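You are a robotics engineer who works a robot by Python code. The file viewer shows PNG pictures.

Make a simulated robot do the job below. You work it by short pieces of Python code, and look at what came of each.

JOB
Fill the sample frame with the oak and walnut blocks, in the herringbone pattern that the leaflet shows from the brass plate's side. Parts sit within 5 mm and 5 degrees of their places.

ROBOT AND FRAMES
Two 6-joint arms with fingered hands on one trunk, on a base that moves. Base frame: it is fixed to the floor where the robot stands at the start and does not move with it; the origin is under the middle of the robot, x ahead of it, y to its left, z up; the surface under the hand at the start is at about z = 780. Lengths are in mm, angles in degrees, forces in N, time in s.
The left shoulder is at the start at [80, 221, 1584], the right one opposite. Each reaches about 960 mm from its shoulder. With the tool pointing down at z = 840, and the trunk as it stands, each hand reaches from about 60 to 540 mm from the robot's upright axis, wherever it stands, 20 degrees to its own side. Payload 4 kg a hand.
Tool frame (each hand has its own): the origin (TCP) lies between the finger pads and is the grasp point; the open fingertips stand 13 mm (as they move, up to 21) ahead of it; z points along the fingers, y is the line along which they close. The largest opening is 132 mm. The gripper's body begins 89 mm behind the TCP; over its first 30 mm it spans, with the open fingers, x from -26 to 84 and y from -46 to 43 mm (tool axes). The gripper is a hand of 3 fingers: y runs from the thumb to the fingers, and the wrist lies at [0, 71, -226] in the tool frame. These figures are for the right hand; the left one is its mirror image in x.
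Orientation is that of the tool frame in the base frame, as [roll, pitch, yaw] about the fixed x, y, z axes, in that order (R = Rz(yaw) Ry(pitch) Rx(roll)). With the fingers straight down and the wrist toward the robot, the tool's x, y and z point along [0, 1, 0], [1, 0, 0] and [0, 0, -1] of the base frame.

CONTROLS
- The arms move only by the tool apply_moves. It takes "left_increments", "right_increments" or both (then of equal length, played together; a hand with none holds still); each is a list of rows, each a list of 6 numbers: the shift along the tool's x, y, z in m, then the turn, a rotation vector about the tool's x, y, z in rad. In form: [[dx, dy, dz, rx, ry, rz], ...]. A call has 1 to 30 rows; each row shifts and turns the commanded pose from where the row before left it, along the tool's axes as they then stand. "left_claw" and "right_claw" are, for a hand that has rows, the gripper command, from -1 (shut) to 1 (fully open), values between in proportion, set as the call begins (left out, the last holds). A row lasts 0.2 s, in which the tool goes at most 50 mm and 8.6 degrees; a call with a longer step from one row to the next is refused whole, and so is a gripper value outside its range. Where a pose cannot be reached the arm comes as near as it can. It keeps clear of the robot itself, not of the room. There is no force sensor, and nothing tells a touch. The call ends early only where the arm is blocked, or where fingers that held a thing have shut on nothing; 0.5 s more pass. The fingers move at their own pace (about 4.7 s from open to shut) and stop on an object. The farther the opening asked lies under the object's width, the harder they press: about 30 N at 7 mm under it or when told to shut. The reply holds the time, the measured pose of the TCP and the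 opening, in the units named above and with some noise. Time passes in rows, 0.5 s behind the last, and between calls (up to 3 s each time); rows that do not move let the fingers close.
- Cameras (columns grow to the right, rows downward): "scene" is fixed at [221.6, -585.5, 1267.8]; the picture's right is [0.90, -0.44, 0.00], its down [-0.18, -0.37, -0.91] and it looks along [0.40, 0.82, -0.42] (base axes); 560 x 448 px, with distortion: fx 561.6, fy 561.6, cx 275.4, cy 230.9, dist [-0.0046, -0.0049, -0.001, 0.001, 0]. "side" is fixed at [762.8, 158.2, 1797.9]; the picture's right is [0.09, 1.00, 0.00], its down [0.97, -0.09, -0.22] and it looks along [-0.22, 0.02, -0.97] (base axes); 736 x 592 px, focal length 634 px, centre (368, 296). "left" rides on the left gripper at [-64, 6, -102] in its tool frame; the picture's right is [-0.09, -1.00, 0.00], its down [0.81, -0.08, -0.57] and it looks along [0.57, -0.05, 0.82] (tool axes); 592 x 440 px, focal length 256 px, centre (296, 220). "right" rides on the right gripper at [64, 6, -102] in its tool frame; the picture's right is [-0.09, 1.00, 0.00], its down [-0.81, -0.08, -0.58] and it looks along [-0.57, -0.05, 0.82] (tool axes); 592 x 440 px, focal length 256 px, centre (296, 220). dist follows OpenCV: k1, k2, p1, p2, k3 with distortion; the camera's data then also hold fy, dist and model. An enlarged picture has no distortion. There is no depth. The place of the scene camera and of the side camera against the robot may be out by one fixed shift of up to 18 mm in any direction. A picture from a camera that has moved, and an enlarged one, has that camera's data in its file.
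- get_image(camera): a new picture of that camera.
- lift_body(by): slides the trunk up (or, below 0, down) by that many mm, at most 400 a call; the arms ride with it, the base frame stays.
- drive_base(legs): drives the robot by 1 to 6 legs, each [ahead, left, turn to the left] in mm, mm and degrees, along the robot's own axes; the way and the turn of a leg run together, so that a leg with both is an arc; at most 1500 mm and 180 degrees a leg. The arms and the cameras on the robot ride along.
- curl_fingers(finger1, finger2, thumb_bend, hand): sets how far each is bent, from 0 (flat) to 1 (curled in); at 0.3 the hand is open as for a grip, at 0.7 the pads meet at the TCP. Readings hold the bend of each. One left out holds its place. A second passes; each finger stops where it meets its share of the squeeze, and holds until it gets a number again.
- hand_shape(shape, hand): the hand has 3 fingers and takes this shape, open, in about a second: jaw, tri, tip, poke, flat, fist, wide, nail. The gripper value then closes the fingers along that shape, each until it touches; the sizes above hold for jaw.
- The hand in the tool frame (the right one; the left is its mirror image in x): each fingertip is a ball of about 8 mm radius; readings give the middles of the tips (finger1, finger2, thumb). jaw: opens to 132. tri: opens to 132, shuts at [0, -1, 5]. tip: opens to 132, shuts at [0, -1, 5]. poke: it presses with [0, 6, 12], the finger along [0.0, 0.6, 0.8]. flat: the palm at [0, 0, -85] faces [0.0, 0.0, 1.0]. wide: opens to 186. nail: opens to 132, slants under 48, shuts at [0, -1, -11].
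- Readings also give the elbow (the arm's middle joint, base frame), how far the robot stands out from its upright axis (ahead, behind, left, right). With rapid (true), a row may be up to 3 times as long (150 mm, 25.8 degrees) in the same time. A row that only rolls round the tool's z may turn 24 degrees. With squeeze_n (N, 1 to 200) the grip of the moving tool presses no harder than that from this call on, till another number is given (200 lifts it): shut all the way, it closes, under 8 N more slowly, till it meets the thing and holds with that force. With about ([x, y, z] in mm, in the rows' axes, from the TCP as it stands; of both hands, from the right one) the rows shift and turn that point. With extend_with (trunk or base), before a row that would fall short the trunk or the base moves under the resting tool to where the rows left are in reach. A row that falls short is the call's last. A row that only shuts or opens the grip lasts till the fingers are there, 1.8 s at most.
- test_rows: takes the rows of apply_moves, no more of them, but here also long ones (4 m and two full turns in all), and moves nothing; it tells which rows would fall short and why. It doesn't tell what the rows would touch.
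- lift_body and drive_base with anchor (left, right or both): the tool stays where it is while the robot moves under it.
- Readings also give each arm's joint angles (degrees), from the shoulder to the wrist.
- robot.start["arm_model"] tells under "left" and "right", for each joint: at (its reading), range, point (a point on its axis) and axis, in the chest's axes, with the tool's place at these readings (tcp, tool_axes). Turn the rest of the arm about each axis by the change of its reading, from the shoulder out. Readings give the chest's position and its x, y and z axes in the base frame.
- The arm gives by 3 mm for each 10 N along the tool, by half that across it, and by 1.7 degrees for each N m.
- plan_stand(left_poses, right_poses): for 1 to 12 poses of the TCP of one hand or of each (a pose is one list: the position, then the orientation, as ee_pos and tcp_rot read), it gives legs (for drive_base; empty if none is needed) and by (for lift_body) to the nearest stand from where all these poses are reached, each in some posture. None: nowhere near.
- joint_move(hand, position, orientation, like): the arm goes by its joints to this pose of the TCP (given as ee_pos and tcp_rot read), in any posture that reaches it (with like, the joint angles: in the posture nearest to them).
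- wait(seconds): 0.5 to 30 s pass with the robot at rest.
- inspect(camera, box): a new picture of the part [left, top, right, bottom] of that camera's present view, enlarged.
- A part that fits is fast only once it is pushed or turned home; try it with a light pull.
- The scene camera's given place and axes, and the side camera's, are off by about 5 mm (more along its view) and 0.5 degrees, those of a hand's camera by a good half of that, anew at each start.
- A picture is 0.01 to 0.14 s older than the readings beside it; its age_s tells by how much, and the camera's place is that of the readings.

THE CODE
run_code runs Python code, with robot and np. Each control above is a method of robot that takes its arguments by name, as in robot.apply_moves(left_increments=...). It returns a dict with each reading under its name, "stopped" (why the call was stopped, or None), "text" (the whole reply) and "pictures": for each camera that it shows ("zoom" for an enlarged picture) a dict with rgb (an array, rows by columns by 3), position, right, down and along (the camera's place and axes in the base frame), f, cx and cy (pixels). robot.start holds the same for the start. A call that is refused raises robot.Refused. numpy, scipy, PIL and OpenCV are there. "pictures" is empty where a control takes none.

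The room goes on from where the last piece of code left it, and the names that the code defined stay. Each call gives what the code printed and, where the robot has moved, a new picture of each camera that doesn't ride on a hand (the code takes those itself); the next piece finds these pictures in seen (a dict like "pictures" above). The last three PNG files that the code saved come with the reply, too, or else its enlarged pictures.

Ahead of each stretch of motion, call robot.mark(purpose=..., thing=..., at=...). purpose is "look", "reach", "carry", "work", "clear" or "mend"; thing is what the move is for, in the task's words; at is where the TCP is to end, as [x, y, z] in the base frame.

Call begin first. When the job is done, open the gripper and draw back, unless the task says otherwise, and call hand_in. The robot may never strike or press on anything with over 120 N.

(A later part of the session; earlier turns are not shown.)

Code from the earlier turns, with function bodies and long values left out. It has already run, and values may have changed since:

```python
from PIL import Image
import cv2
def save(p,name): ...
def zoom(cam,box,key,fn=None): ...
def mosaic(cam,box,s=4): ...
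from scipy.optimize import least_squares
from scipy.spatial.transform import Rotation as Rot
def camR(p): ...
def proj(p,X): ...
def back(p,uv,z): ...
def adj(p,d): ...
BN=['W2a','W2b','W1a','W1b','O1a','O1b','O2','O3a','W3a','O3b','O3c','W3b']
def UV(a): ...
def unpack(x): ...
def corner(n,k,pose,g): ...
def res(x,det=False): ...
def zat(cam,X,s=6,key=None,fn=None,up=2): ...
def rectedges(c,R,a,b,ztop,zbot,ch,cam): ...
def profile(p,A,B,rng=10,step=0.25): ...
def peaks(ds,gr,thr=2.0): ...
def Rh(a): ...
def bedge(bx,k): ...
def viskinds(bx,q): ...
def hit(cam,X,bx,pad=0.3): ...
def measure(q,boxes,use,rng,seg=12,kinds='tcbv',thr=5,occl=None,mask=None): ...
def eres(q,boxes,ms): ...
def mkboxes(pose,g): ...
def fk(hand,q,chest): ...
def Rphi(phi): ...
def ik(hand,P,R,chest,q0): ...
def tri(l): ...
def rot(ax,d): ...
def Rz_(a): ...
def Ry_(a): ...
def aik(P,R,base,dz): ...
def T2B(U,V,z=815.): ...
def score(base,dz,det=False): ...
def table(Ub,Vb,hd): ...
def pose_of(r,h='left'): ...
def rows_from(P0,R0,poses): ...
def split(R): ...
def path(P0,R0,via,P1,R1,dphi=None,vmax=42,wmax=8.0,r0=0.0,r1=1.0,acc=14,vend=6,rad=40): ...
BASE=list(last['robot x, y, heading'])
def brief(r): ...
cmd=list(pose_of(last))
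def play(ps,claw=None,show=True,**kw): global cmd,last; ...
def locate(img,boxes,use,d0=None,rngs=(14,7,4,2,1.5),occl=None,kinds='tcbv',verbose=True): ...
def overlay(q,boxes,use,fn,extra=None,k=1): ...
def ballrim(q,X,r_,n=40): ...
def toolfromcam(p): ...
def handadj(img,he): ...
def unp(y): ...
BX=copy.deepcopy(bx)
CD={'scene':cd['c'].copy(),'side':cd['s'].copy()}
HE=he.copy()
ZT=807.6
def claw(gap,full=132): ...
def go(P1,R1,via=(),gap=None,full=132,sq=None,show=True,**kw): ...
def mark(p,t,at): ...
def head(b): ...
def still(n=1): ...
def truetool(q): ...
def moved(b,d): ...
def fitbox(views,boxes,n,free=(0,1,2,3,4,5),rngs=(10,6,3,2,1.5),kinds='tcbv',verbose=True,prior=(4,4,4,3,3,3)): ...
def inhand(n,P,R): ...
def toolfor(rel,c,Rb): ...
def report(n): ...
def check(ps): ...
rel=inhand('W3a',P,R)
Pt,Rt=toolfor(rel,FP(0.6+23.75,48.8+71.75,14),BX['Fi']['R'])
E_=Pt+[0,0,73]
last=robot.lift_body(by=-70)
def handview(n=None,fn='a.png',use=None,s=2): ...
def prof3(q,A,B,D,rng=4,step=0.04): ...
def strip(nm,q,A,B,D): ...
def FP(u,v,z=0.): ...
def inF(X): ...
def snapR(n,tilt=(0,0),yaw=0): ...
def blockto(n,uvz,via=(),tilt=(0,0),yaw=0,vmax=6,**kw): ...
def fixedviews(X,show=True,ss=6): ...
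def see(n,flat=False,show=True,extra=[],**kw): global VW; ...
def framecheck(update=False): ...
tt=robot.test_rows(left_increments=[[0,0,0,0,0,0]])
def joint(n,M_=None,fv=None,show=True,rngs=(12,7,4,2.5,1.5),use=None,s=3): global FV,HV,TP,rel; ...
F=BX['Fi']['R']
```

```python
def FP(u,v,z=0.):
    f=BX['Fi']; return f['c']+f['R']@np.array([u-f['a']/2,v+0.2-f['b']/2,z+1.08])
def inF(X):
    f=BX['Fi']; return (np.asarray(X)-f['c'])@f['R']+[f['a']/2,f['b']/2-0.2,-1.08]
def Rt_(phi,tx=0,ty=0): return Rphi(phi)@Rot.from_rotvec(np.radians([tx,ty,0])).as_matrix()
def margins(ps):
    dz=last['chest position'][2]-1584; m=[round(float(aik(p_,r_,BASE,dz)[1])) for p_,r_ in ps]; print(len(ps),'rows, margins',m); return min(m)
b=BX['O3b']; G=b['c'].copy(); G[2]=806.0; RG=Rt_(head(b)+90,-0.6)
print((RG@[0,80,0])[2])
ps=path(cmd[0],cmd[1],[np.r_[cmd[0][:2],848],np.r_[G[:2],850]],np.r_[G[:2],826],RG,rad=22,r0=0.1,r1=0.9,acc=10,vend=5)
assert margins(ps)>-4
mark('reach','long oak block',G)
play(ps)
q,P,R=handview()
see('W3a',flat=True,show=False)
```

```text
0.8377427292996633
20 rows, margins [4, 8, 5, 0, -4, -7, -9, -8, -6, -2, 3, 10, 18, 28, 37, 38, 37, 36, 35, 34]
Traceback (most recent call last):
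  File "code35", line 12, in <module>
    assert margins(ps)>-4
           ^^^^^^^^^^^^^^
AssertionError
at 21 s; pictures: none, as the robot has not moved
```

```python
for h,r0,r1 in [(832,0.03,0.5),(832,0.03,0.35),(832,0.03,0.25),(840,0.04,0.35)]:
    ps=path(cmd[0],cmd[1],[np.r_[cmd[0][:2],h],np.r_[G[:2],845]],np.r_[G[:2],826],RG,rad=14,r0=r0,r1=r1,acc=10,vend=5)
    margins(ps); print(robot.test_rows(left_increments=rows_from(cmd[0],cmd[1],ps))['text'].split('\n')[0])
```

```text
23 rows, margins [4, 8, 5, 2, -1, -3, -4, -3, -2, 1, 4, 9, 15, 22, 27, 32, 37, 38, 37, 37, 36, 35, 34]
left hand would fall short: row 5, 6, 7, 8, 9, 10, 11, 12, 13, 14, 15, 16, 17, 18, 19, 20, 21 (row 5: joint 5 at its end (1 is at the shoulder); short by 11.0 mm and 4.0 degrees; another posture of the arm reaches the last pose; with extend_with the robot looks for a place from which the rows are in reach)
26 rows, margins [4, 8, 7, 4, 1, -1, -2, -2, -2, 0, 2, 5, 8, 13, 16, 19, 23, 28, 33, 37, 38, 37, 37, 36, 35, 34]
left hand would fall short: row 6, 7, 8, 9, 10, 11, 12, 14, 15, 16, 17, 18, 19, 20, 21 (row 6: joint 5 at its end (1 is at the shoulder); short by 6.0 mm and 3.0 degrees; another posture of the arm reaches the last pose; with extend_with the robot looks for a place from which the rows are in reach)
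27 rows, margins [4, 8, 7, 5, 2, 1, 0, 0, 0, 1, 3, 5, 8, 12, 13, 16, 19, 23, 27, 32, 37, 38, 37, 37, 36, 35, 34]
every row is in reach
26 rows, margins [4, 8, 6, 2, 0, -2, -3, -3, -3, -2, 1, 3, 7, 12, 15, 18, 22, 27, 32, 38, 38, 37, 37, 36, 35, 34]
left hand would fall short: row 6, 7, 8, 9, 10, 11, 12, 13, 14, 15, 16, 17, 18, 19, 20, 21, 22, 23, 24 (row 6: joint 5 at its end (1 is at the shoulder); short by 15.0 mm and 8.0 degrees; another posture of the arm reaches the last pose; with extend_with the robot looks for a place from which the rows are in reach)
at 21 s; pictures: scene, side
```

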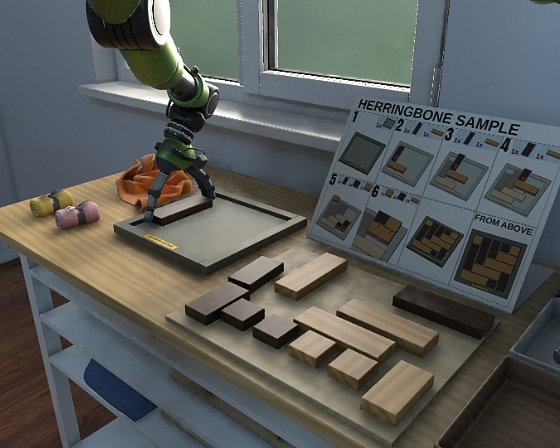

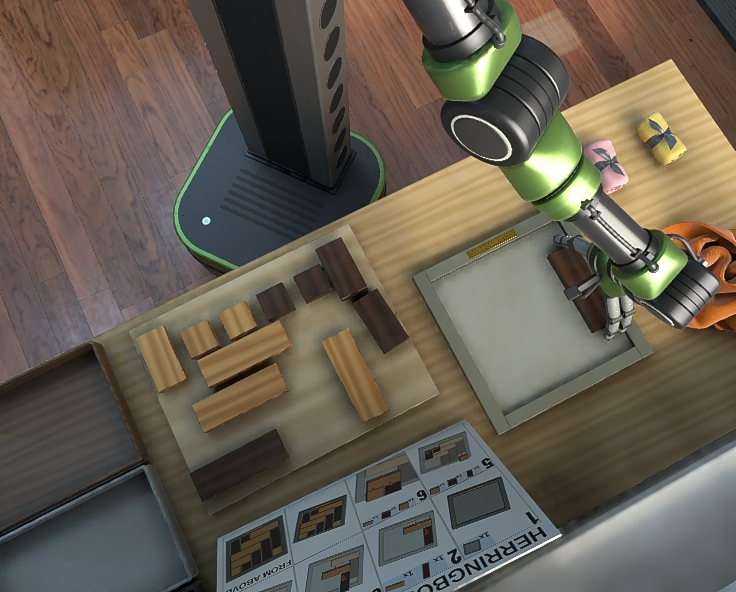

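```python
def lean(ps,need=3,half=85,ramp=3.5):
    dz=last['chest position'][2]-1584; n=len(ps); a=np.zeros(n)
    def ap(p_,r_,t): return p_+[0,0,half*np.sin(np.radians(t))],r_@Rot.from_rotvec([-np.radians(t),0,0]).as_matrix()
    for i,(p_,r_) in enumerate(ps):
        for t in np.arange(0,25,0.5):
            q_,m=aik(*ap(p_,r_,t),BASE,dz)
            if q_ is None or 115+q_[5]>=need: break
        a[i]=t
    a=np.array([max(a-ramp*np.abs(np.arange(n)-i)) for i in range(n)])
    a=np.minimum(a,ramp*np.minimum(np.arange(n),np.arange(n)[::-1]))
    if a.max()>0: print('lean',a)
    return [ap(p_,r_,t) for (p_,r_),t in zip(ps,a)]
def ok(ps):
    margins(ps); rows=np.array(rows_from(cmd[0],cmd[1],ps))
    assert np.linalg.norm(rows[:,:3],axis=1).max()<0.0499 and np.degrees(np.linalg.norm(rows[:,3:],axis=1)).max()<8.59,'long row'
    sub=ps if len(ps)<=30 else ps[::-2][::-1]
    t=robot.test_rows(left_increments=rows_from(cmd[0],cmd[1],sub))['text'].split('\n')[0]
    assert t.startswith('every row'),t
    return ps
ps=ok(lean(path(cmd[0],cmd[1],[np.r_[cmd[0][:2],838],np.r_[G[:2],845]],np.r_[G[:2],826],RG,rad=16,r0=0.04,r1=0.55,acc=10,vend=5,wmax=7.7)))
play(ps)
q,P,R=handview()
see('W3a',flat=True,show=False)
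```

```text
lean [ 0.   3.5  7.  10.5 14.  17.5 17.5 16.5 14.  10.5  7.   3.5  0.   0.   0.   0.   0.   0.   0.   0.   0.   0.   0. ]
23 rows, margins [4, 10, 5, 3, 2, 3, 3, 3, 3, 4, 6, 8, 13, 20, 26, 32, 37, 38, 37, 37, 36, 35, 34]
t 25.9 stop None P [609.5 -31.6 827.3] phi 112.20 tilt [-0.7  0.1  0. ] gap 157.0 tips [[-12.2, 84.8, -1.9], [11.8, 85.5, -1.7], [0.0, -86.4, -2.6]] q [11.2, -10.5, 0.0, 92.8, 33.9, -58.8, 119.4] chest z 1513.2
  err [-0.32 -2.12  1.3 ] [ 0.05  0.13 -0.08]
locate 162 med 0.09 [-2.25  1.89 -2.94  0.24  0.01 -0.42]
true-cmd [-1.59 -0.44  0.39] [ 0.04  0.04 -0.03]
fit W3a [0.01 0.06 0.   0.   0.   0.01] b0:6/0.9 b1:19/-0.7 c0:6/0.6 c1:19/0.1 t0:5/0.5 t1:19/0.1 t2:5/-0.7 t3:15/-0.3 v0:1/-0.6 v1:1/-0.6 v2:1/-0.9 | b1:19/0.1 c0:6/-0.6 c1:14/-0.2 c2:6/-0.0 t0:5/-0.6 t1:19/-0.0 t2:5/0.0
W3a centre [ 24.27 120.46   0.  ] yaw -0.02 corners FL,FR,BR,BL [[0.51, 48.73, 0.0], [47.98, 48.71, 0.0], [48.04, 192.18, 0.0], [0.57, 192.2, 0.0]]
at 26 s; pictures: scene, side, a.png
```

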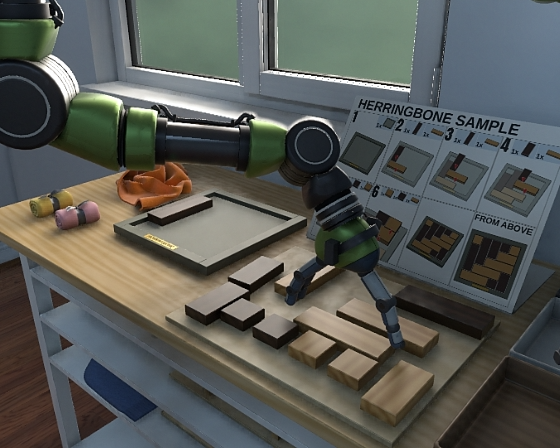

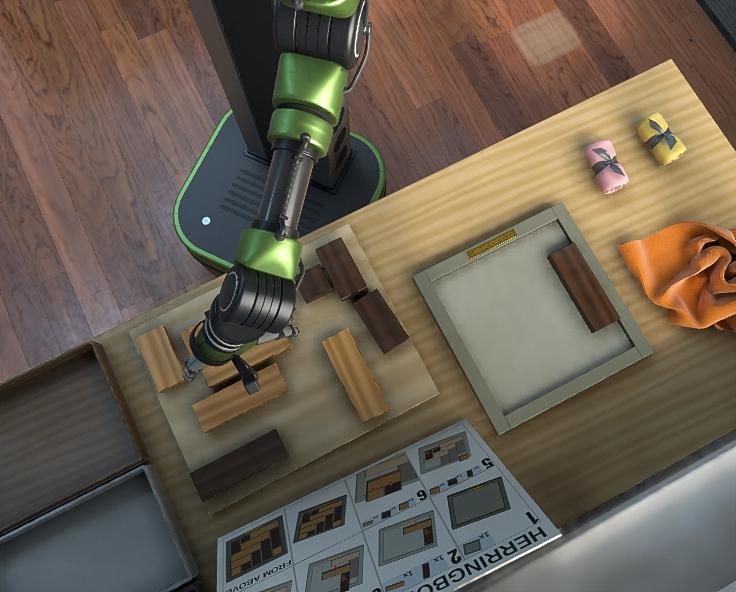

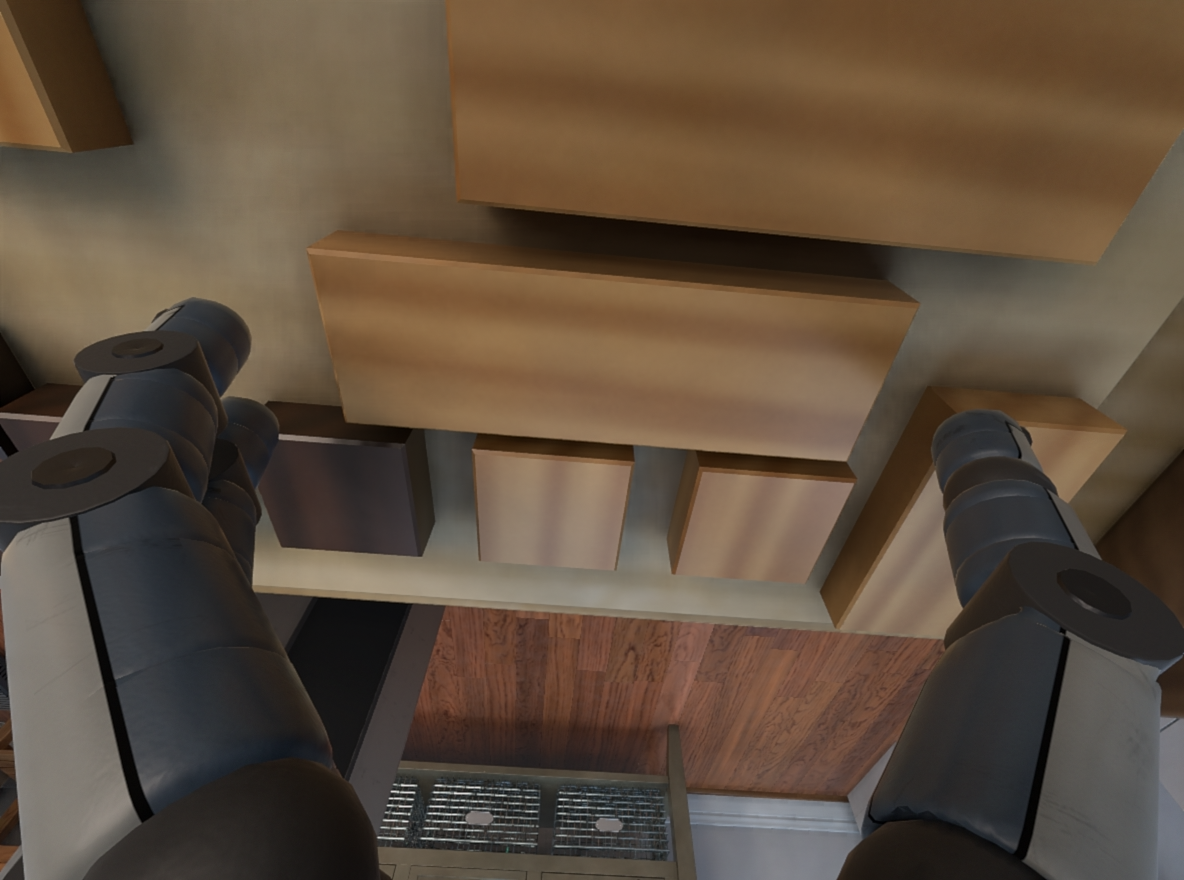

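```python
def grab(n,G,RG,err,gap=None,full=132,sq=12):
    global rel
    go(G-err,RG,via=[G-err+[0,0,12]],gap=gap,full=full,vmax=10,acc=4,vend=3,r1=0.5,rad=5,show=False)
    play(still(1),claw=-1,squeeze_n=sq)
    rel=inhand(n,G,RG)
    return joint(n,show=False)
G=G+RG@[-1.5,0.5,0]
q=grab('O3b',G,RG,P-cmd[0],gap=151,full=186)
print('tip depth',ZT-(TP[0]+np.array(last['left_fingertips'])@TP[1].T)[:,2])
```

```text
t 28.5 stop None P [611.7 -30.1 806.8] phi 112.10 tilt [-0.4 -0.   0. ] gap 140.7 tips [[-12.2, 78.0, 3.0], [11.7, 79.3, 2.7], [-0.2, -79.1, 2.2]] q [11.7, -9.4, 0.0, 88.3, 35.5, -56.2, 116.5] chest z 1513.3
  err [-0.91 -2.09  1.19] [-0.19 -0.08 -0.18]
cam dev [ 0.06 -0.73 -0.49  0.02  0.   -0.02] slip [-0.49  0.75 -0.48  0.08  0.07  0.07] env 147 0.11
   b2:10/0.1 c0:19/0.0 c2:19/-0.1 t2:17/0.1 v2:1/-0.4 v3:1/-0.2 | b1:3/0.0 c0:17/-0.1 c1:2/0.5 c3:3/0.1 t0:17/-0.0 t1:3/0.5 t2:17/-0.0 | b2:16/-0.0 c0:2/0.3 c1:2/-0.2 c2:17/-0.0 t0:1/1.1 t1:3/-0.1 t2:14/0.0
   true-cmd (uvz) [-0.12 -1.53  0.86] [-0.01 -0.11 -0.02]
O3b centre [558.32 -30.23  -2.81] yaw 0.45 corners FL,FR,BR,BL [[486.77, -54.52, -2.81], [630.24, -53.4, -2.78], [629.86, -5.94, -2.81], [486.4, -7.06, -2.84]]
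   tips (uvz) [[480.6, -16.9, 11.9], [479.4, -40.8, 12.2], [637.7, -27.8, 11.3]]
tip depth [3.46 3.15 4.  ]
at 29 s; pictures: scene, side, a.png
```

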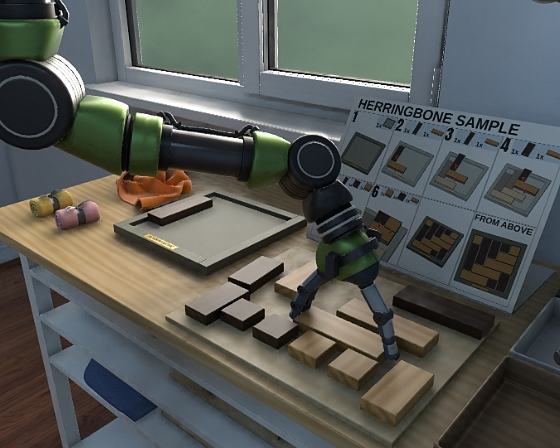

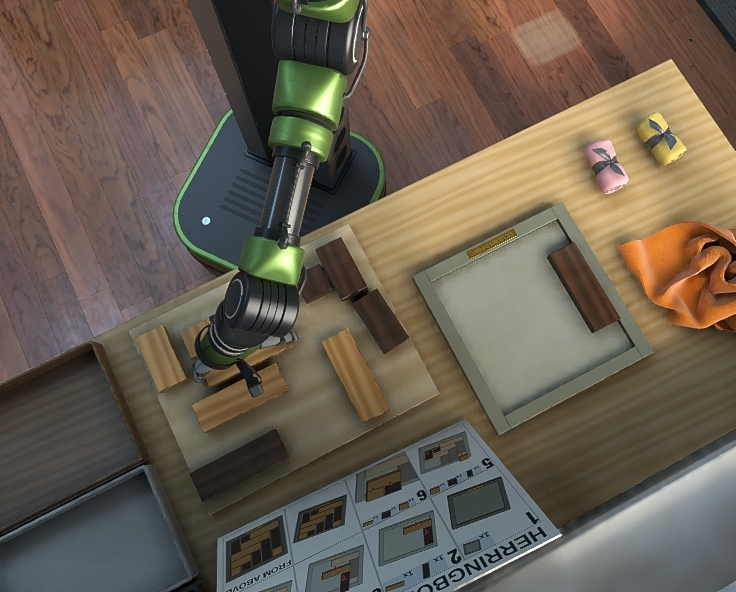

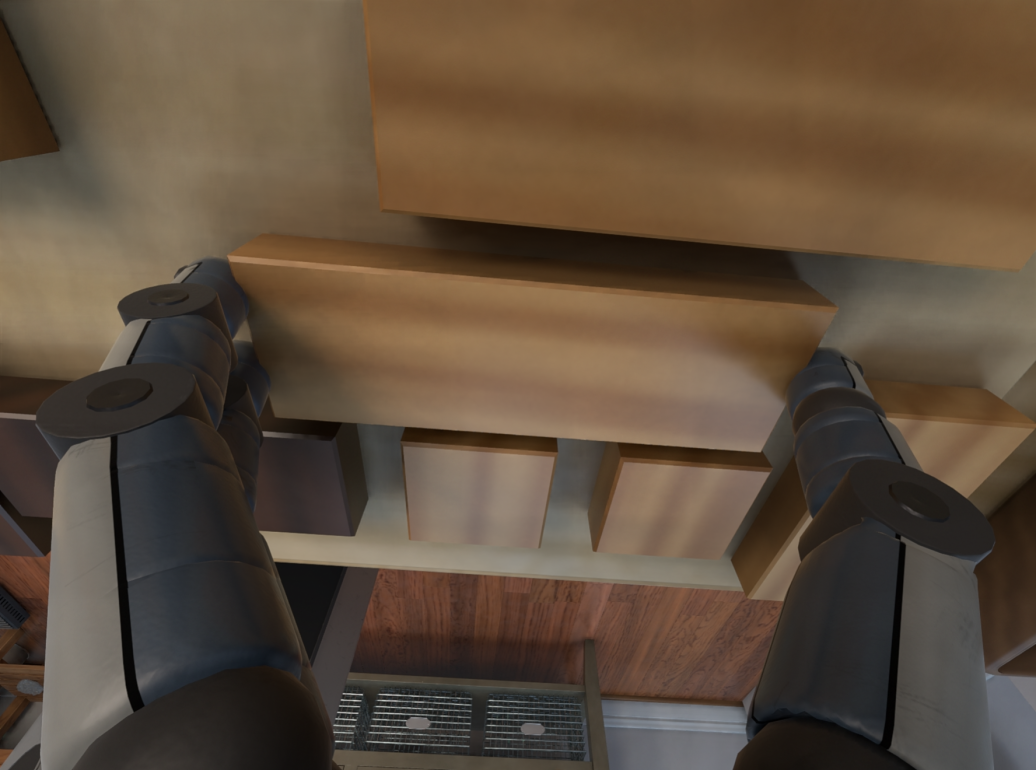

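```python
def carry(n,name,uvz,k=0,tilt=(0,0),h=34,off=(-1.2,-0.5,0),dphi=None,r0=0.08,r1=0.92,via=()):
    F=BX['Fi']['R']; Rb=F@Rot.from_rotvec(np.radians([tilt[0],tilt[1],0])).as_matrix()@Rz_(90*k)
    Pt,Rt=toolfor(rel,FP(*uvz),Rb); Pt=Pt-F@off; zc=cmd[0][2]+3+h
    ps=ok(path(cmd[0],cmd[1],[np.r_[cmd[0][:2],zc]]+[np.r_[w[:2],zc] for w in via]+[np.r_[Pt[:2],zc]],Pt,Rt,rad=16,acc=9,vend=4,r0=r0,r1=r1,dphi=dphi,wmax=8.3))
    mark('carry',name,Pt-[0,0,uvz[2]-3]); play(ps)
    return joint(n)
q=carry('O3b','long oak block',(0.6+71.75,0.6+23.75,22))
```

```text
18 rows, margins [32, 34, 36, 37, 38, 38, 37, 31, 25, 20, 15, 11, 8, 6, 4, 4, 5, 5]
t 32.6 stop None P [480.8 441.2 831.9] phi 111.70 tilt [-0.4  0.2 -0. ] gap 140.6 tips [[-12.2, 78.0, 3.0], [11.7, 79.3, 2.7], [-0.2, -79.1, 2.2]] q [97.1, 5.4, 0.0, 76.8, 28.6, -110.1, 48.0] chest z 1513.5
  err [-0.72 -0.67  0.61] [-0.18  0.18 -0.12]
cam dev [-0.54  1.28 -0.56 -0.01 -0.08  0.03] slip [ 0.16 -0.08 -0.4   0.26 -0.39 -0.03] env 62 0.3
   b2:19/0.0 c0:19/0.0 c2:19/-0.2 t2:19/0.1 v2:1/-0.9 v3:1/-1.4 | b0:19/-0.2 b1:5/-1.1 c0:17/0.1 c1:2/-0.5 t0:19/0.1 t1:4/-0.4 t2:15/-0.0 t3:3/0.3 v0:1/-0.2 v1:1/-0.6 v2:1/-0.6 | b1:5/0.1 b2:18/-0.1 c0:9/-0.2 c1:4/0.0 c2:18/-0.0 t0:8/-0.1 t1:5/0.0 t2:18/0.1
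   true-cmd (uvz) [-1.56 -0.25  0.29] [-0.18 -0.23 -0.07]
O3b centre [72.18 24.66 21.9 ] yaw -0.11 corners FL,FR,BR,BL [[0.41, 1.07, 21.61], [143.87, 0.79, 21.95], [143.96, 48.26, 22.18], [0.5, 48.53, 21.85]]
   tips (uvz) [[-5.6, 38.7, 36.6], [-7.0, 14.8, 37.0], [151.4, 26.3, 36.7]]
at 33 s; pictures: scene, side, b.png, c.png, a.png
```

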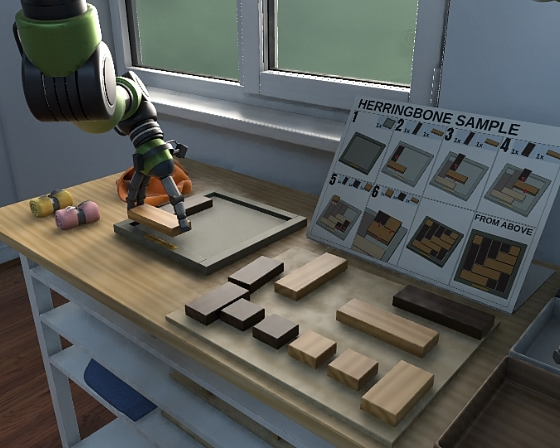

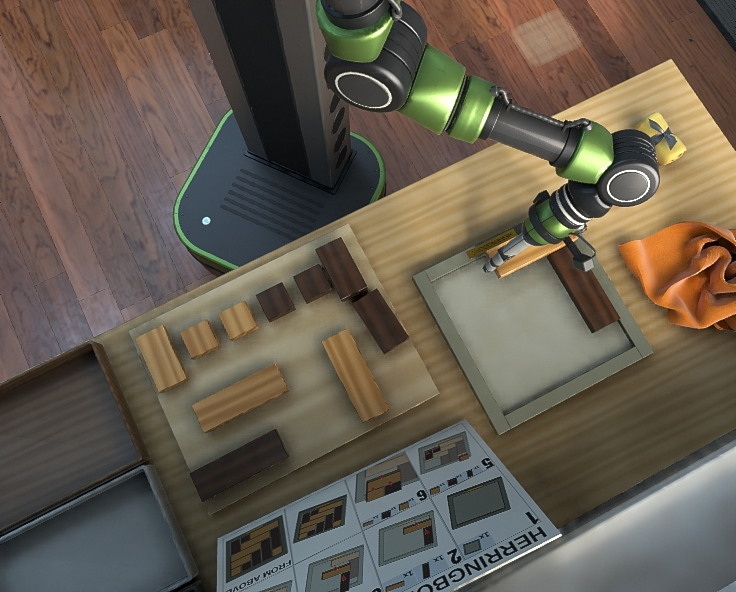

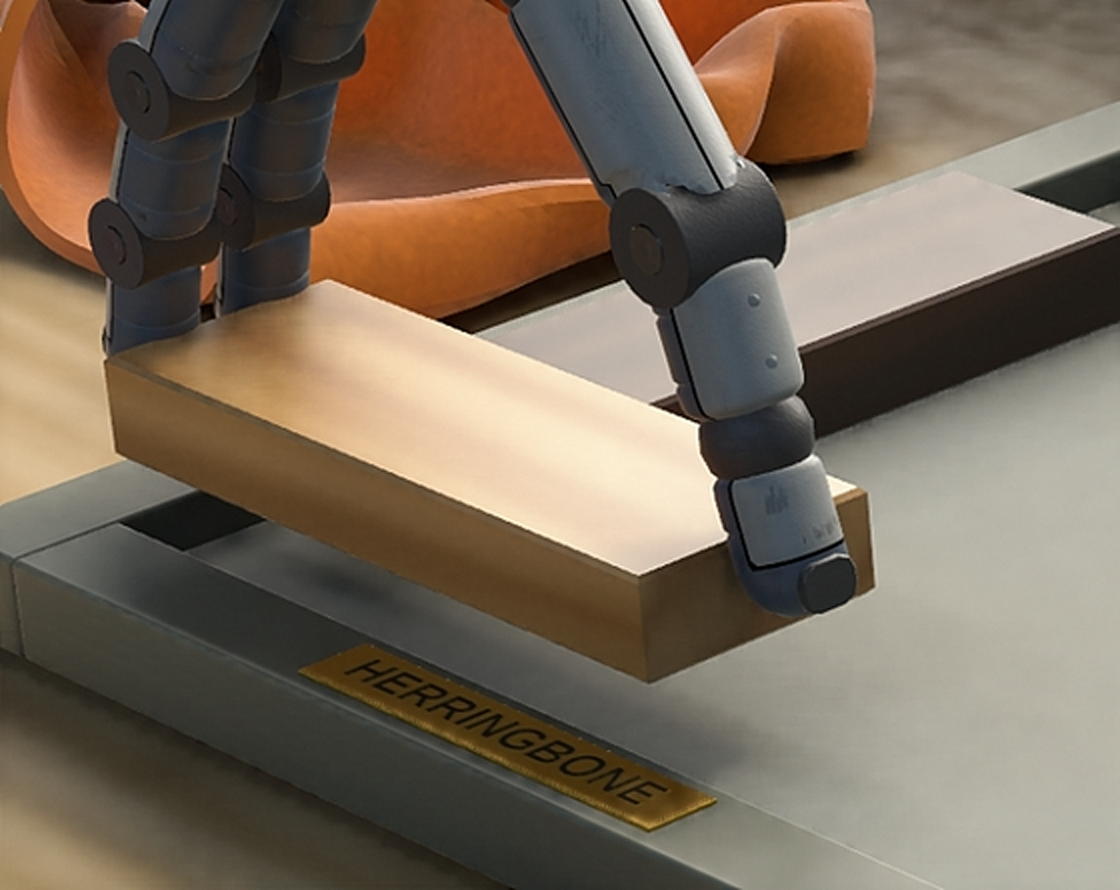

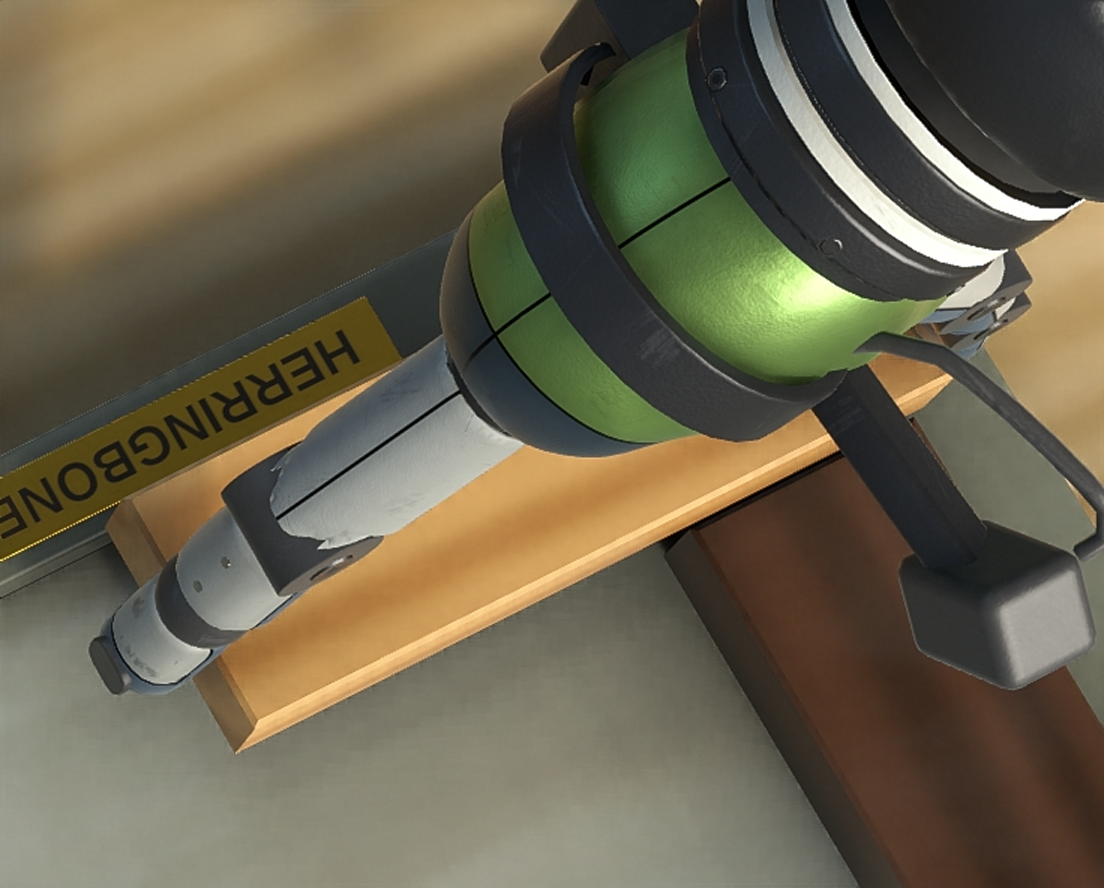

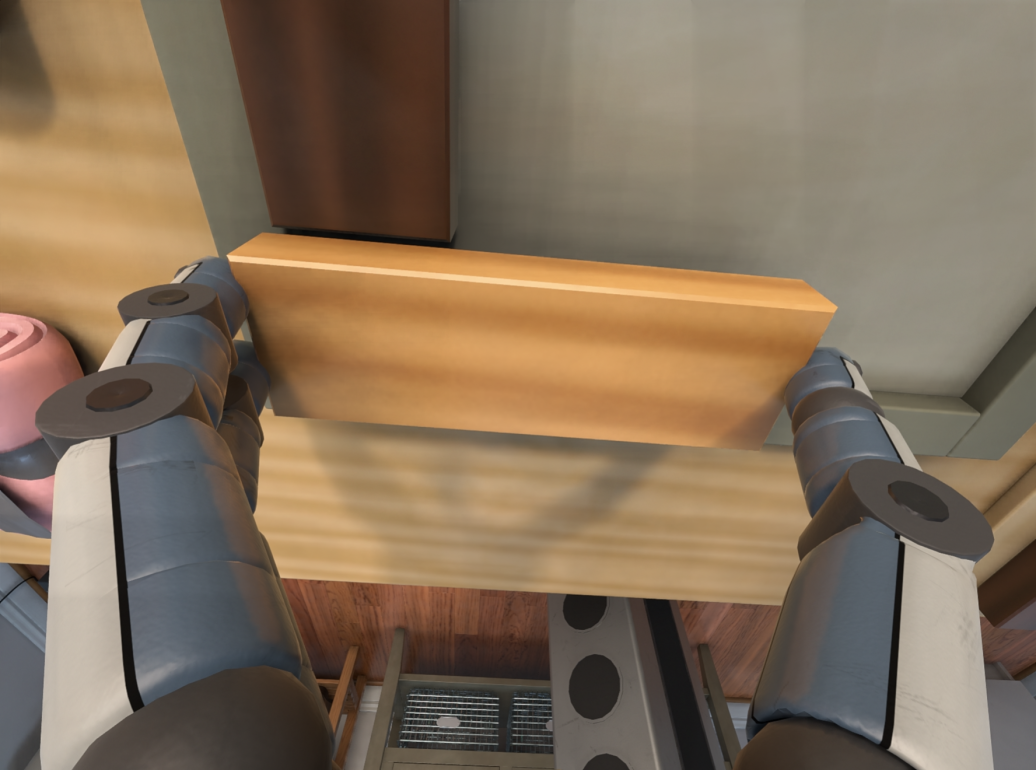

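```python
blockto('O3b',(0.6+71.75,0.55+23.75,11.5),tilt=(0,0.7))
q=joint('O3b',show=False)
```

```text
t 33.7 stop None P [480.6 441.9 821.4] phi 111.60 tilt [-1.3  0.2  0. ] gap 140.6 tips [[-12.2, 78.0, 3.0], [11.7, 79.3, 2.7], [-0.2, -79.1, 2.2]] q [96.9, 5.3, 0.0, 75.2, 27.8, -108.0, 47.2] chest z 1513.5
  err [-0.82  0.51  0.54] [-0.01 -0.06 -0.33]
cam dev [ 0.11  0.49  0.25 -0.13 -0.08 -0.  ] slip [-0.02 -0.01  0.03  0.01  0.07 -0.  ] env 74 0.3
   b2:12/-0.0 c0:19/0.2 c2:19/-0.2 t2:19/0.1 v2:1/-0.9 | b0:19/-0.1 b1:5/-1.1 c0:19/0.1 c1:3/-0.4 t0:19/0.1 t1:3/-0.4 t2:16/-0.1 t3:4/0.2 v0:1/-0.2 v2:1/-0.6 | b1:5/0.1 b2:18/-0.0 c0:9/-0.3 c1:3/-0.0 c2:18/0.0 t0:8/-0.1 t1:5/0.1 t2:18/0.2
   true-cmd (uvz) [-1.85 -0.74  0.36] [ 0.11 -0.29 -0.19]
O3b centre [72.08 23.88 11.57] yaw -0.12 corners FL,FR,BR,BL [[0.3, 0.3, 12.32], [143.75, 0.0, 10.64], [143.86, 47.47, 10.83], [0.4, 47.76, 12.51]]
   tips (uvz) [[-5.5, 37.9, 27.3], [-6.9, 14.0, 27.7], [151.5, 25.5, 25.3]]
at 34 s; pictures: scene, side, a.png
```

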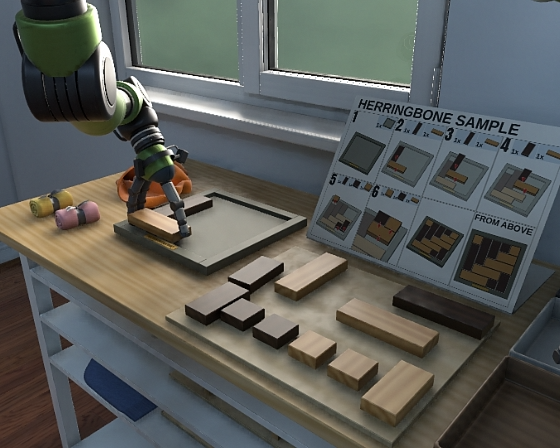

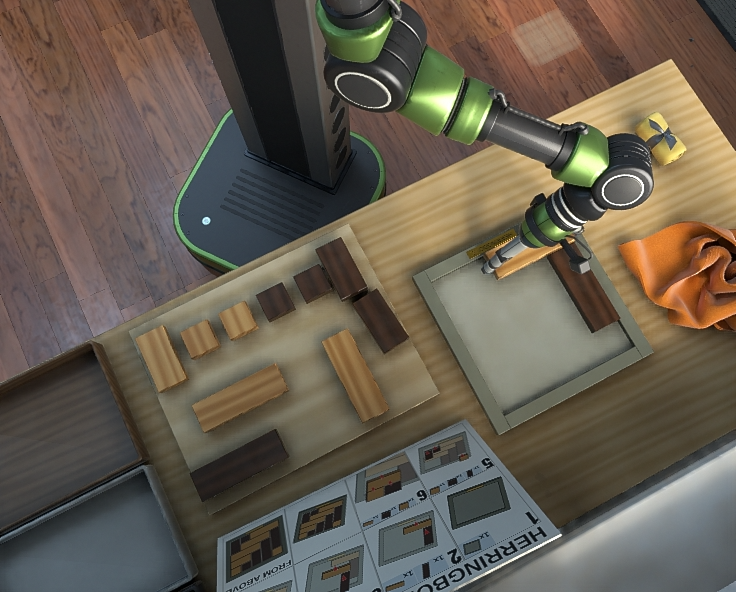

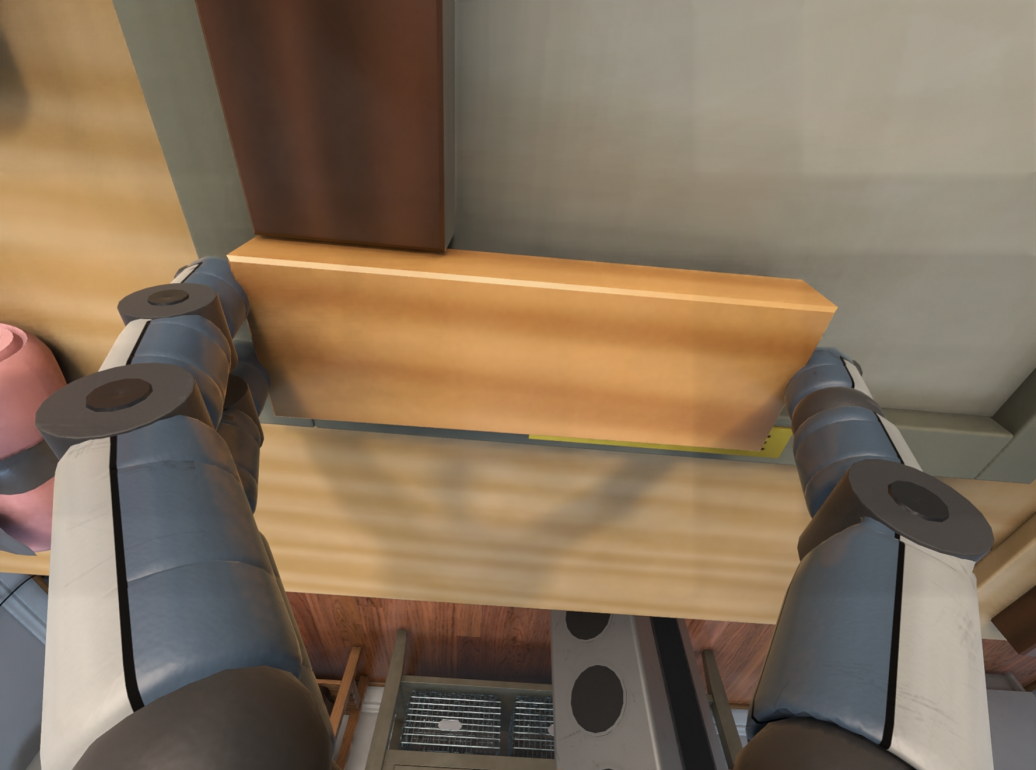

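```python
blockto('O3b',(0.55+71.75,0.55+23.75,1.8),via=[(0.55+71.75,0.55+23.75,11)],tilt=(0,0.7),r1=0.1,vend=1,acc=1.5)
q=joint('O3b',show=False)
```

```text
t 35.1 stop None P [481.3 439.8 811.1] phi 112.09 tilt [-1.6  0.6  0. ] gap 140.6 tips [[-12.2, 78.0, 3.0], [11.7, 79.3, 2.7], [-0.2, -79.1, 2.2]] q [96.5, 5.8, 0.0, 72.9, 27.4, -106.1, 47.2] chest z 1513.5
  err [-0.66 -1.56  0.03] [0.18 0.2  0.05]
cam dev [-0.32  0.21 -0.34 -0.13  0.01  0.03] slip [ 0.06  0.17  0.07  0.05 -0.26 -0.02] env 56 0.28
   b2:12/0.2 c0:19/0.1 c2:19/-0.2 t2:19/0.2 v2:1/-0.6 | b0:16/0.4 b1:4/0.1 c0:19/0.0 c1:3/-0.3 t0:19/0.0 t1:4/-0.3 t2:17/0.0 t3:4/0.5 v0:1/-0.5 v2:1/-0.3 | b1:4/0.1 b2:13/-0.1 c0:12/-0.7 c1:4/0.2 c2:18/-0.1 t0:12/-0.1 t1:5/0.1 t2:18/0.1
   true-cmd (uvz) [-0.96 -0.62  0.08] [-0.15  0.02  0.13]
O3b centre [72.97 24.45  1.59] yaw 0.30 corners FL,FR,BR,BL [[1.37, 0.34, 2.78], [144.81, 1.1, 0.38], [144.56, 48.56, 0.39], [1.12, 47.81, 2.79]]
   tips (uvz) [[-4.5, 37.9, 17.6], [-5.7, 14.0, 18.2], [152.6, 26.7, 14.8]]
at 35 s; pictures: scene, side, a.png
```

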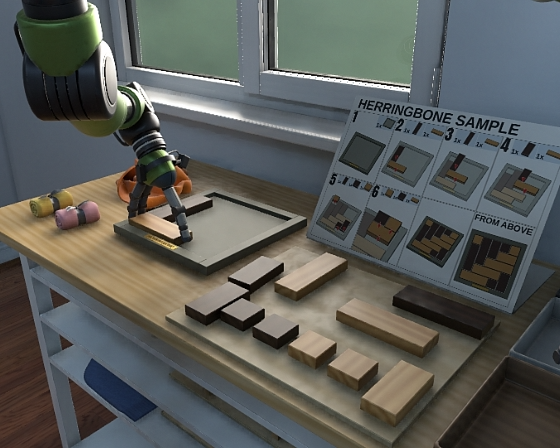

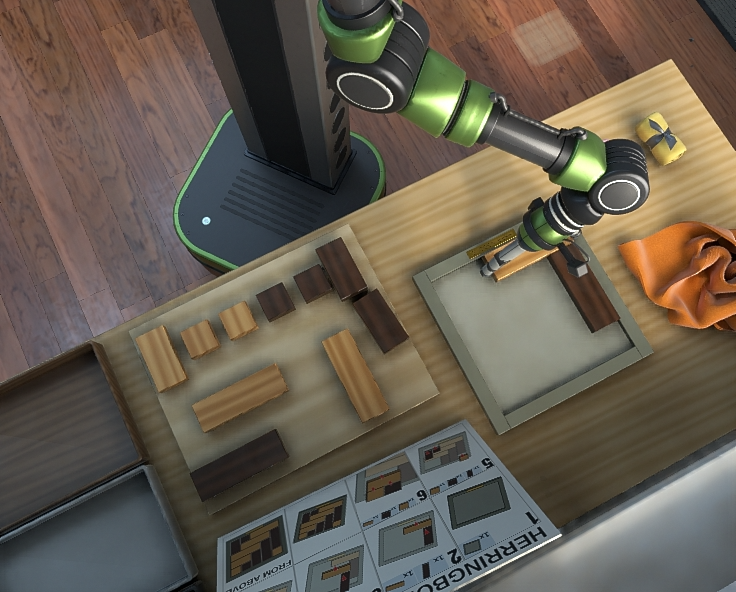

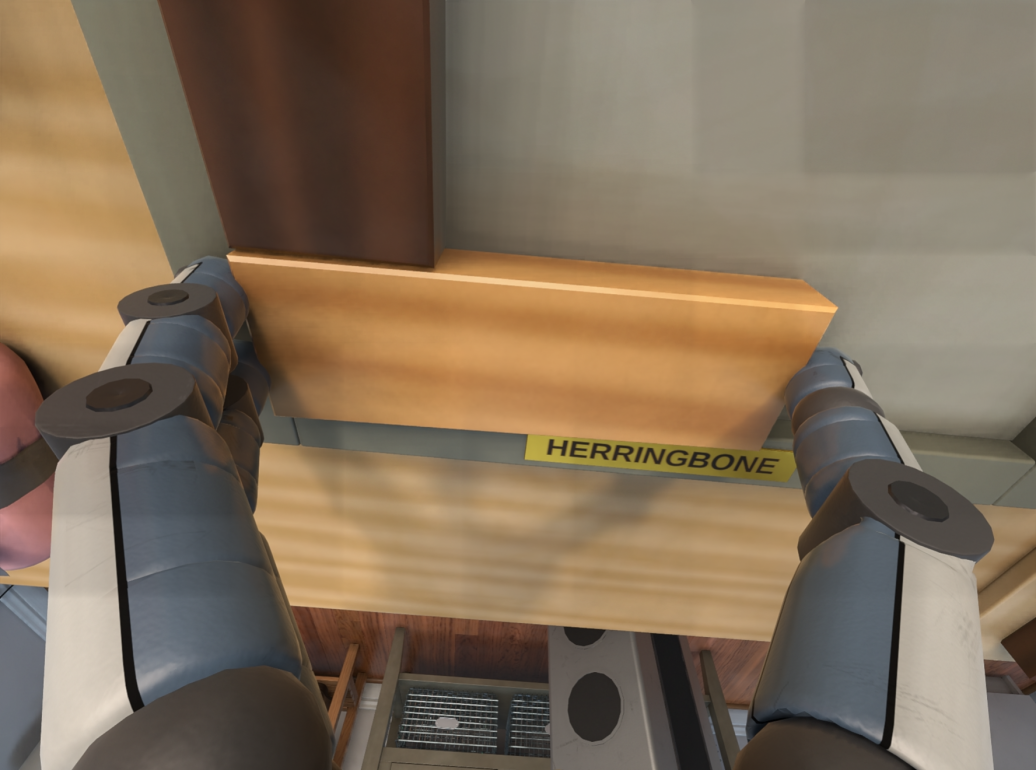

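```python
blockto('O3b',(0.55+71.75,0.5+23.75,1.45),tilt=(0,0.95),yaw=0.1,r1=1)
q=joint('O3b',show=False)
```

```text
t 35.6 stop None P [480.2 441.1 811.3] phi 112.09 tilt [-1.3  0.7  0. ] gap 140.6 tips [[-12.2, 78.0, 3.0], [11.7, 79.3, 2.7], [-0.2, -79.1, 2.2]] q [96.6, 5.9, 0.0, 72.7, 27.4, -106.1, 47.0] chest z 1513.5
  err [-1.32 -0.8   0.36] [-0.13  0.18  0.25]
cam dev [-0.65 -0.19 -0.43 -0.09 -0.08 -0.02] slip [ 0.02 -0.18 -0.07 -0.02  0.05  0.02] env 63 0.33
   b2:12/0.1 c0:19/0.1 c2:19/-0.2 t2:19/0.1 v2:1/-1.0 | b0:15/0.5 b1:3/-0.3 c0:19/0.0 c1:3/-0.4 t0:19/0.1 t1:4/-0.4 t2:17/-0.1 t3:4/0.1 v0:1/-0.1 v2:1/-0.4 | b1:5/0.1 b2:12/-0.1 c0:10/-0.7 c1:5/0.0 c2:18/-0.0 t0:11/-0.2 t1:5/0.0 t2:18/0.2
   true-cmd (uvz) [-1.09 -0.29  0.05] [-0.06 -0.08  0.25]
O3b centre [72.38 24.56  1.35] yaw 0.23 corners FL,FR,BR,BL [[0.75, 0.53, 2.4], [144.2, 1.11, 0.27], [144.01, 48.58, 0.3], [0.56, 48.0, 2.43]]
   tips (uvz) [[-5.3, 38.1, 17.3], [-6.5, 14.2, 17.9], [151.8, 26.7, 14.7]]
at 36 s; pictures: scene, side, a.png
```

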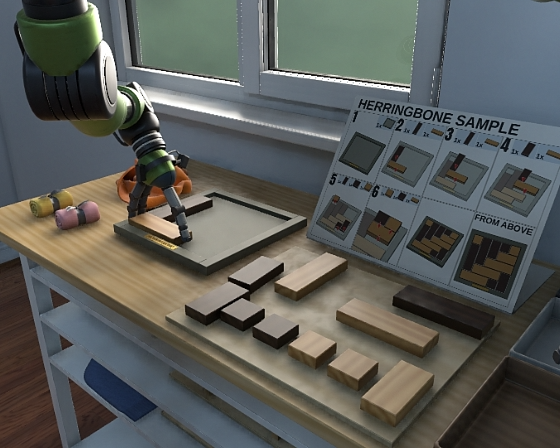

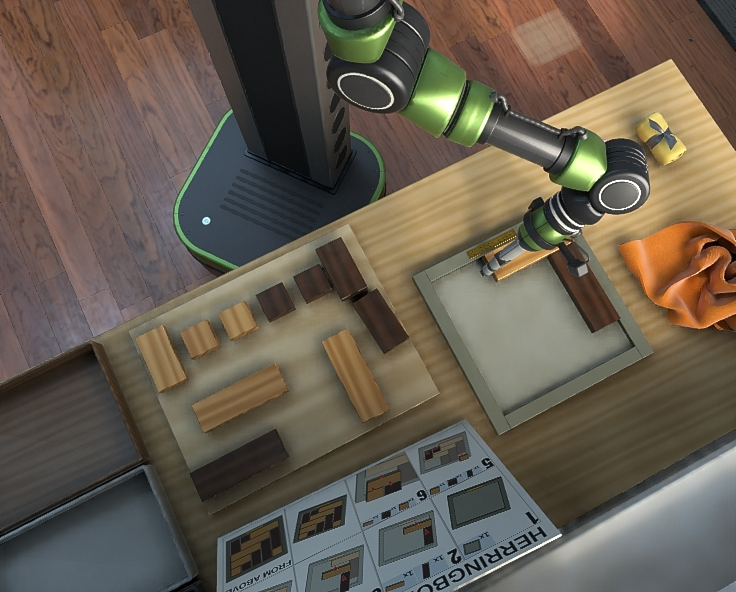

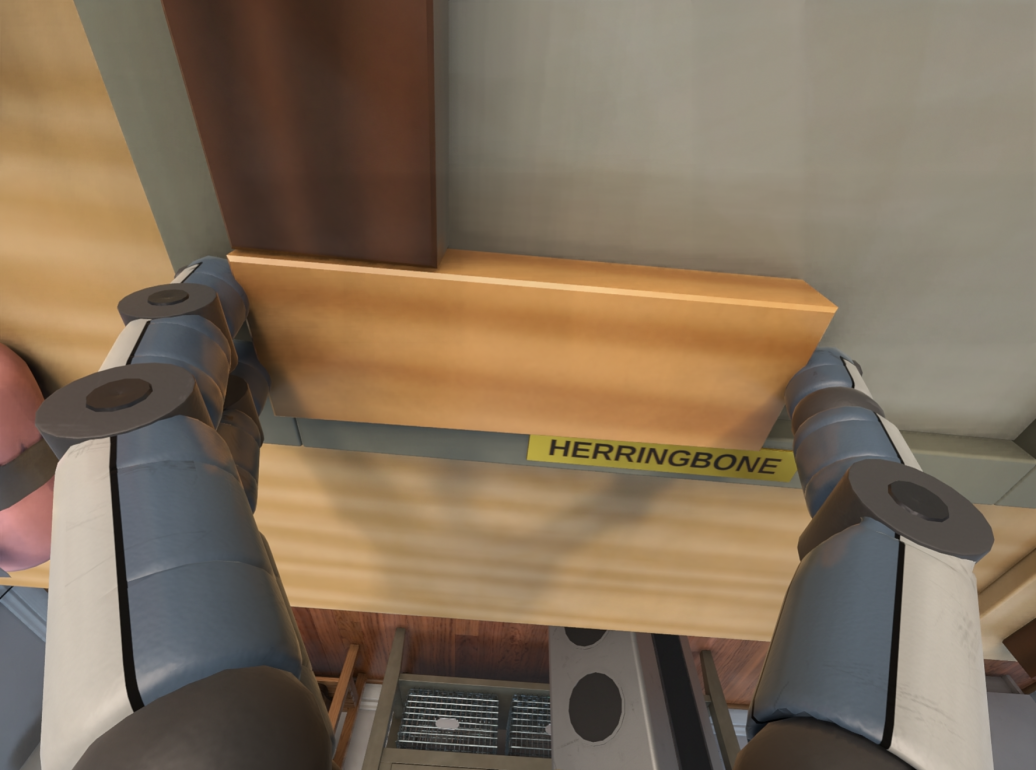

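```python
print('tray edge',[(inF(X)-inF(BX['W3b']['c'])).round() for X in back(adj(robot.start['pictures']['side'],CD['side']),[(155,467),(178,520)],825)])
def release(n,name,gap,full=132):
    mark('clear',name,cmd[0]+[0,0,35]); play(still(1),claw=claw(gap,full),show=False)
    print('gap',last['left_finger_gap'],last['left_fingertips'])
def reach(name,G,RG,gap=None,full=132,h=35,hov=20,r0=0.06,r1=0.9,dphi=None,half=85,via=()):
    z=max(cmd[0][2],G[2])+h
    ps=ok(lean(path(cmd[0],cmd[1],[np.r_[cmd[0][:2],z]]+[np.r_[w[:2],z] for w in via]+[np.r_[G[:2]+[1.3,0.3],z+5]],G+[1.3,0.3,hov],RG,rad=18,r0=r0,r1=r1,acc=10,vend=5,wmax=7.7,dphi=dphi),half=half))
    mark('reach',name,G); play(ps,claw=None if gap is None else claw(gap,full))
    q,P,R=handview(); return P-cmd[0]
release('O3b','long oak block',154,186)
see('O3b',flat=True,show=False)
b=BX['W3b']; G=b['c'].copy(); G[2]=806.0; RG=Rt_(head(b)+90,0.1)
err=reach('second long walnut block',G,RG)
see('O3b',flat=True,show=False); see('W3a',flat=True,show=False)
```

```text
tray edge [array([109., -53.,  36.]), array([108.,  31.,  36.])]
gap 154.8 [[-11.7, 84.6, -2.2], [11.9, 84.7, -1.9], [0.3, -86.0, -1.6]]
fit O3b [-0.27  0.21  0.    0.    0.    0.01] b0:7/0.4 b1:4/-0.1 c0:19/0.8 c1:4/0.6 t0:19/0.8 t1:3/0.6 t2:17/-0.8 t3:5/-0.6 v0:1/-0.3 v2:1/-0.8 | b1:3/0.1 b2:12/-0.1 c0:12/-1.1 c1:5/-0.1 c2:18/0.0 t0:9/-0.2 t1:3/-0.1 t2:18/0.3
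O3b centre [72.09 24.38  0.  ] yaw 0.24 corners FL,FR,BR,BL [[0.46, 0.35, 0.0], [143.92, 0.95, 0.0], [143.72, 48.41, 0.0], [0.26, 47.82, 0.0]]
19 rows, margins [8, 6, 4, 6, 9, 12, 16, 20, 25, 29, 33, 32, 30, 28, 26, 23, 21, 19, 18]
t 41.2 stop None P [779.  -45.  826.2] phi 111.90 tilt [-0.  -0.1  0. ] gap 155.7 tips [[-12.2, 84.1, -2.6], [11.9, 84.7, -1.9], [0.3, -86.0, -1.6]] q [16.6, 16.5, 0.0, 61.1, 38.2, -57.8, 110.4] chest z 1513.2
  err [-1.88 -0.4   0.2 ] [ 0.13 -0.06 -0.32]
locate 168 med 0.08 [-3.82  1.05 -1.29  0.31 -0.07 -0.49]
true-cmd [-1.78  0.34 -0.17] [ 0.05 -0.07 -0.18]
fit O3b [-0.04 -0.01  0.    0.    0.    0.07] b0:9/0.2 b1:5/-0.6 c0:19/0.9 c1:6/0.7 t0:19/0.9 t1:5/0.7 t2:19/-1.0 t3:5/-0.6 v0:1/-0.6 v1:1/-0.5 v2:1/-0.4 | b1:6/0.1 b2:12/-0.1 c0:19/-0.6 c1:6/-0.1 c2:19/-0.1 t0:19/-0.2 t1:5/-0.0 t2:19/0.1
O3b centre [72.09 24.34  0.  ] yaw 0.31 corners FL,FR,BR,BL [[0.48, 0.22, 0.0], [143.95, 0.99, 0.0], [143.69, 48.46, 0.0], [0.23, 47.68, 0.0]]
fit W3a [-0.02 -0.01  0.    0.    0.   -0.01] b1:16/-0.6 c0:6/0.1 c1:19/0.1 t0:5/0.6 t1:19/0.1 t2:5/-0.7 t3:16/-0.3 v2:1/-0.9 | b1:19/0.1 c0:5/-0.5 c1:15/-0.2 c2:6/-0.1 t0:5/-0.4 t1:19/-0.0 t2:5/-0.0
W3a centre [ 24.28 120.44   0.  ] yaw -0.04 corners FL,FR,BR,BL [[0.5, 48.72, 0.0], [47.96, 48.69, 0.0], [48.05, 192.16, 0.0], [0.59, 192.18, 0.0]]
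at 41 s; pictures: scene, side, a.png
```

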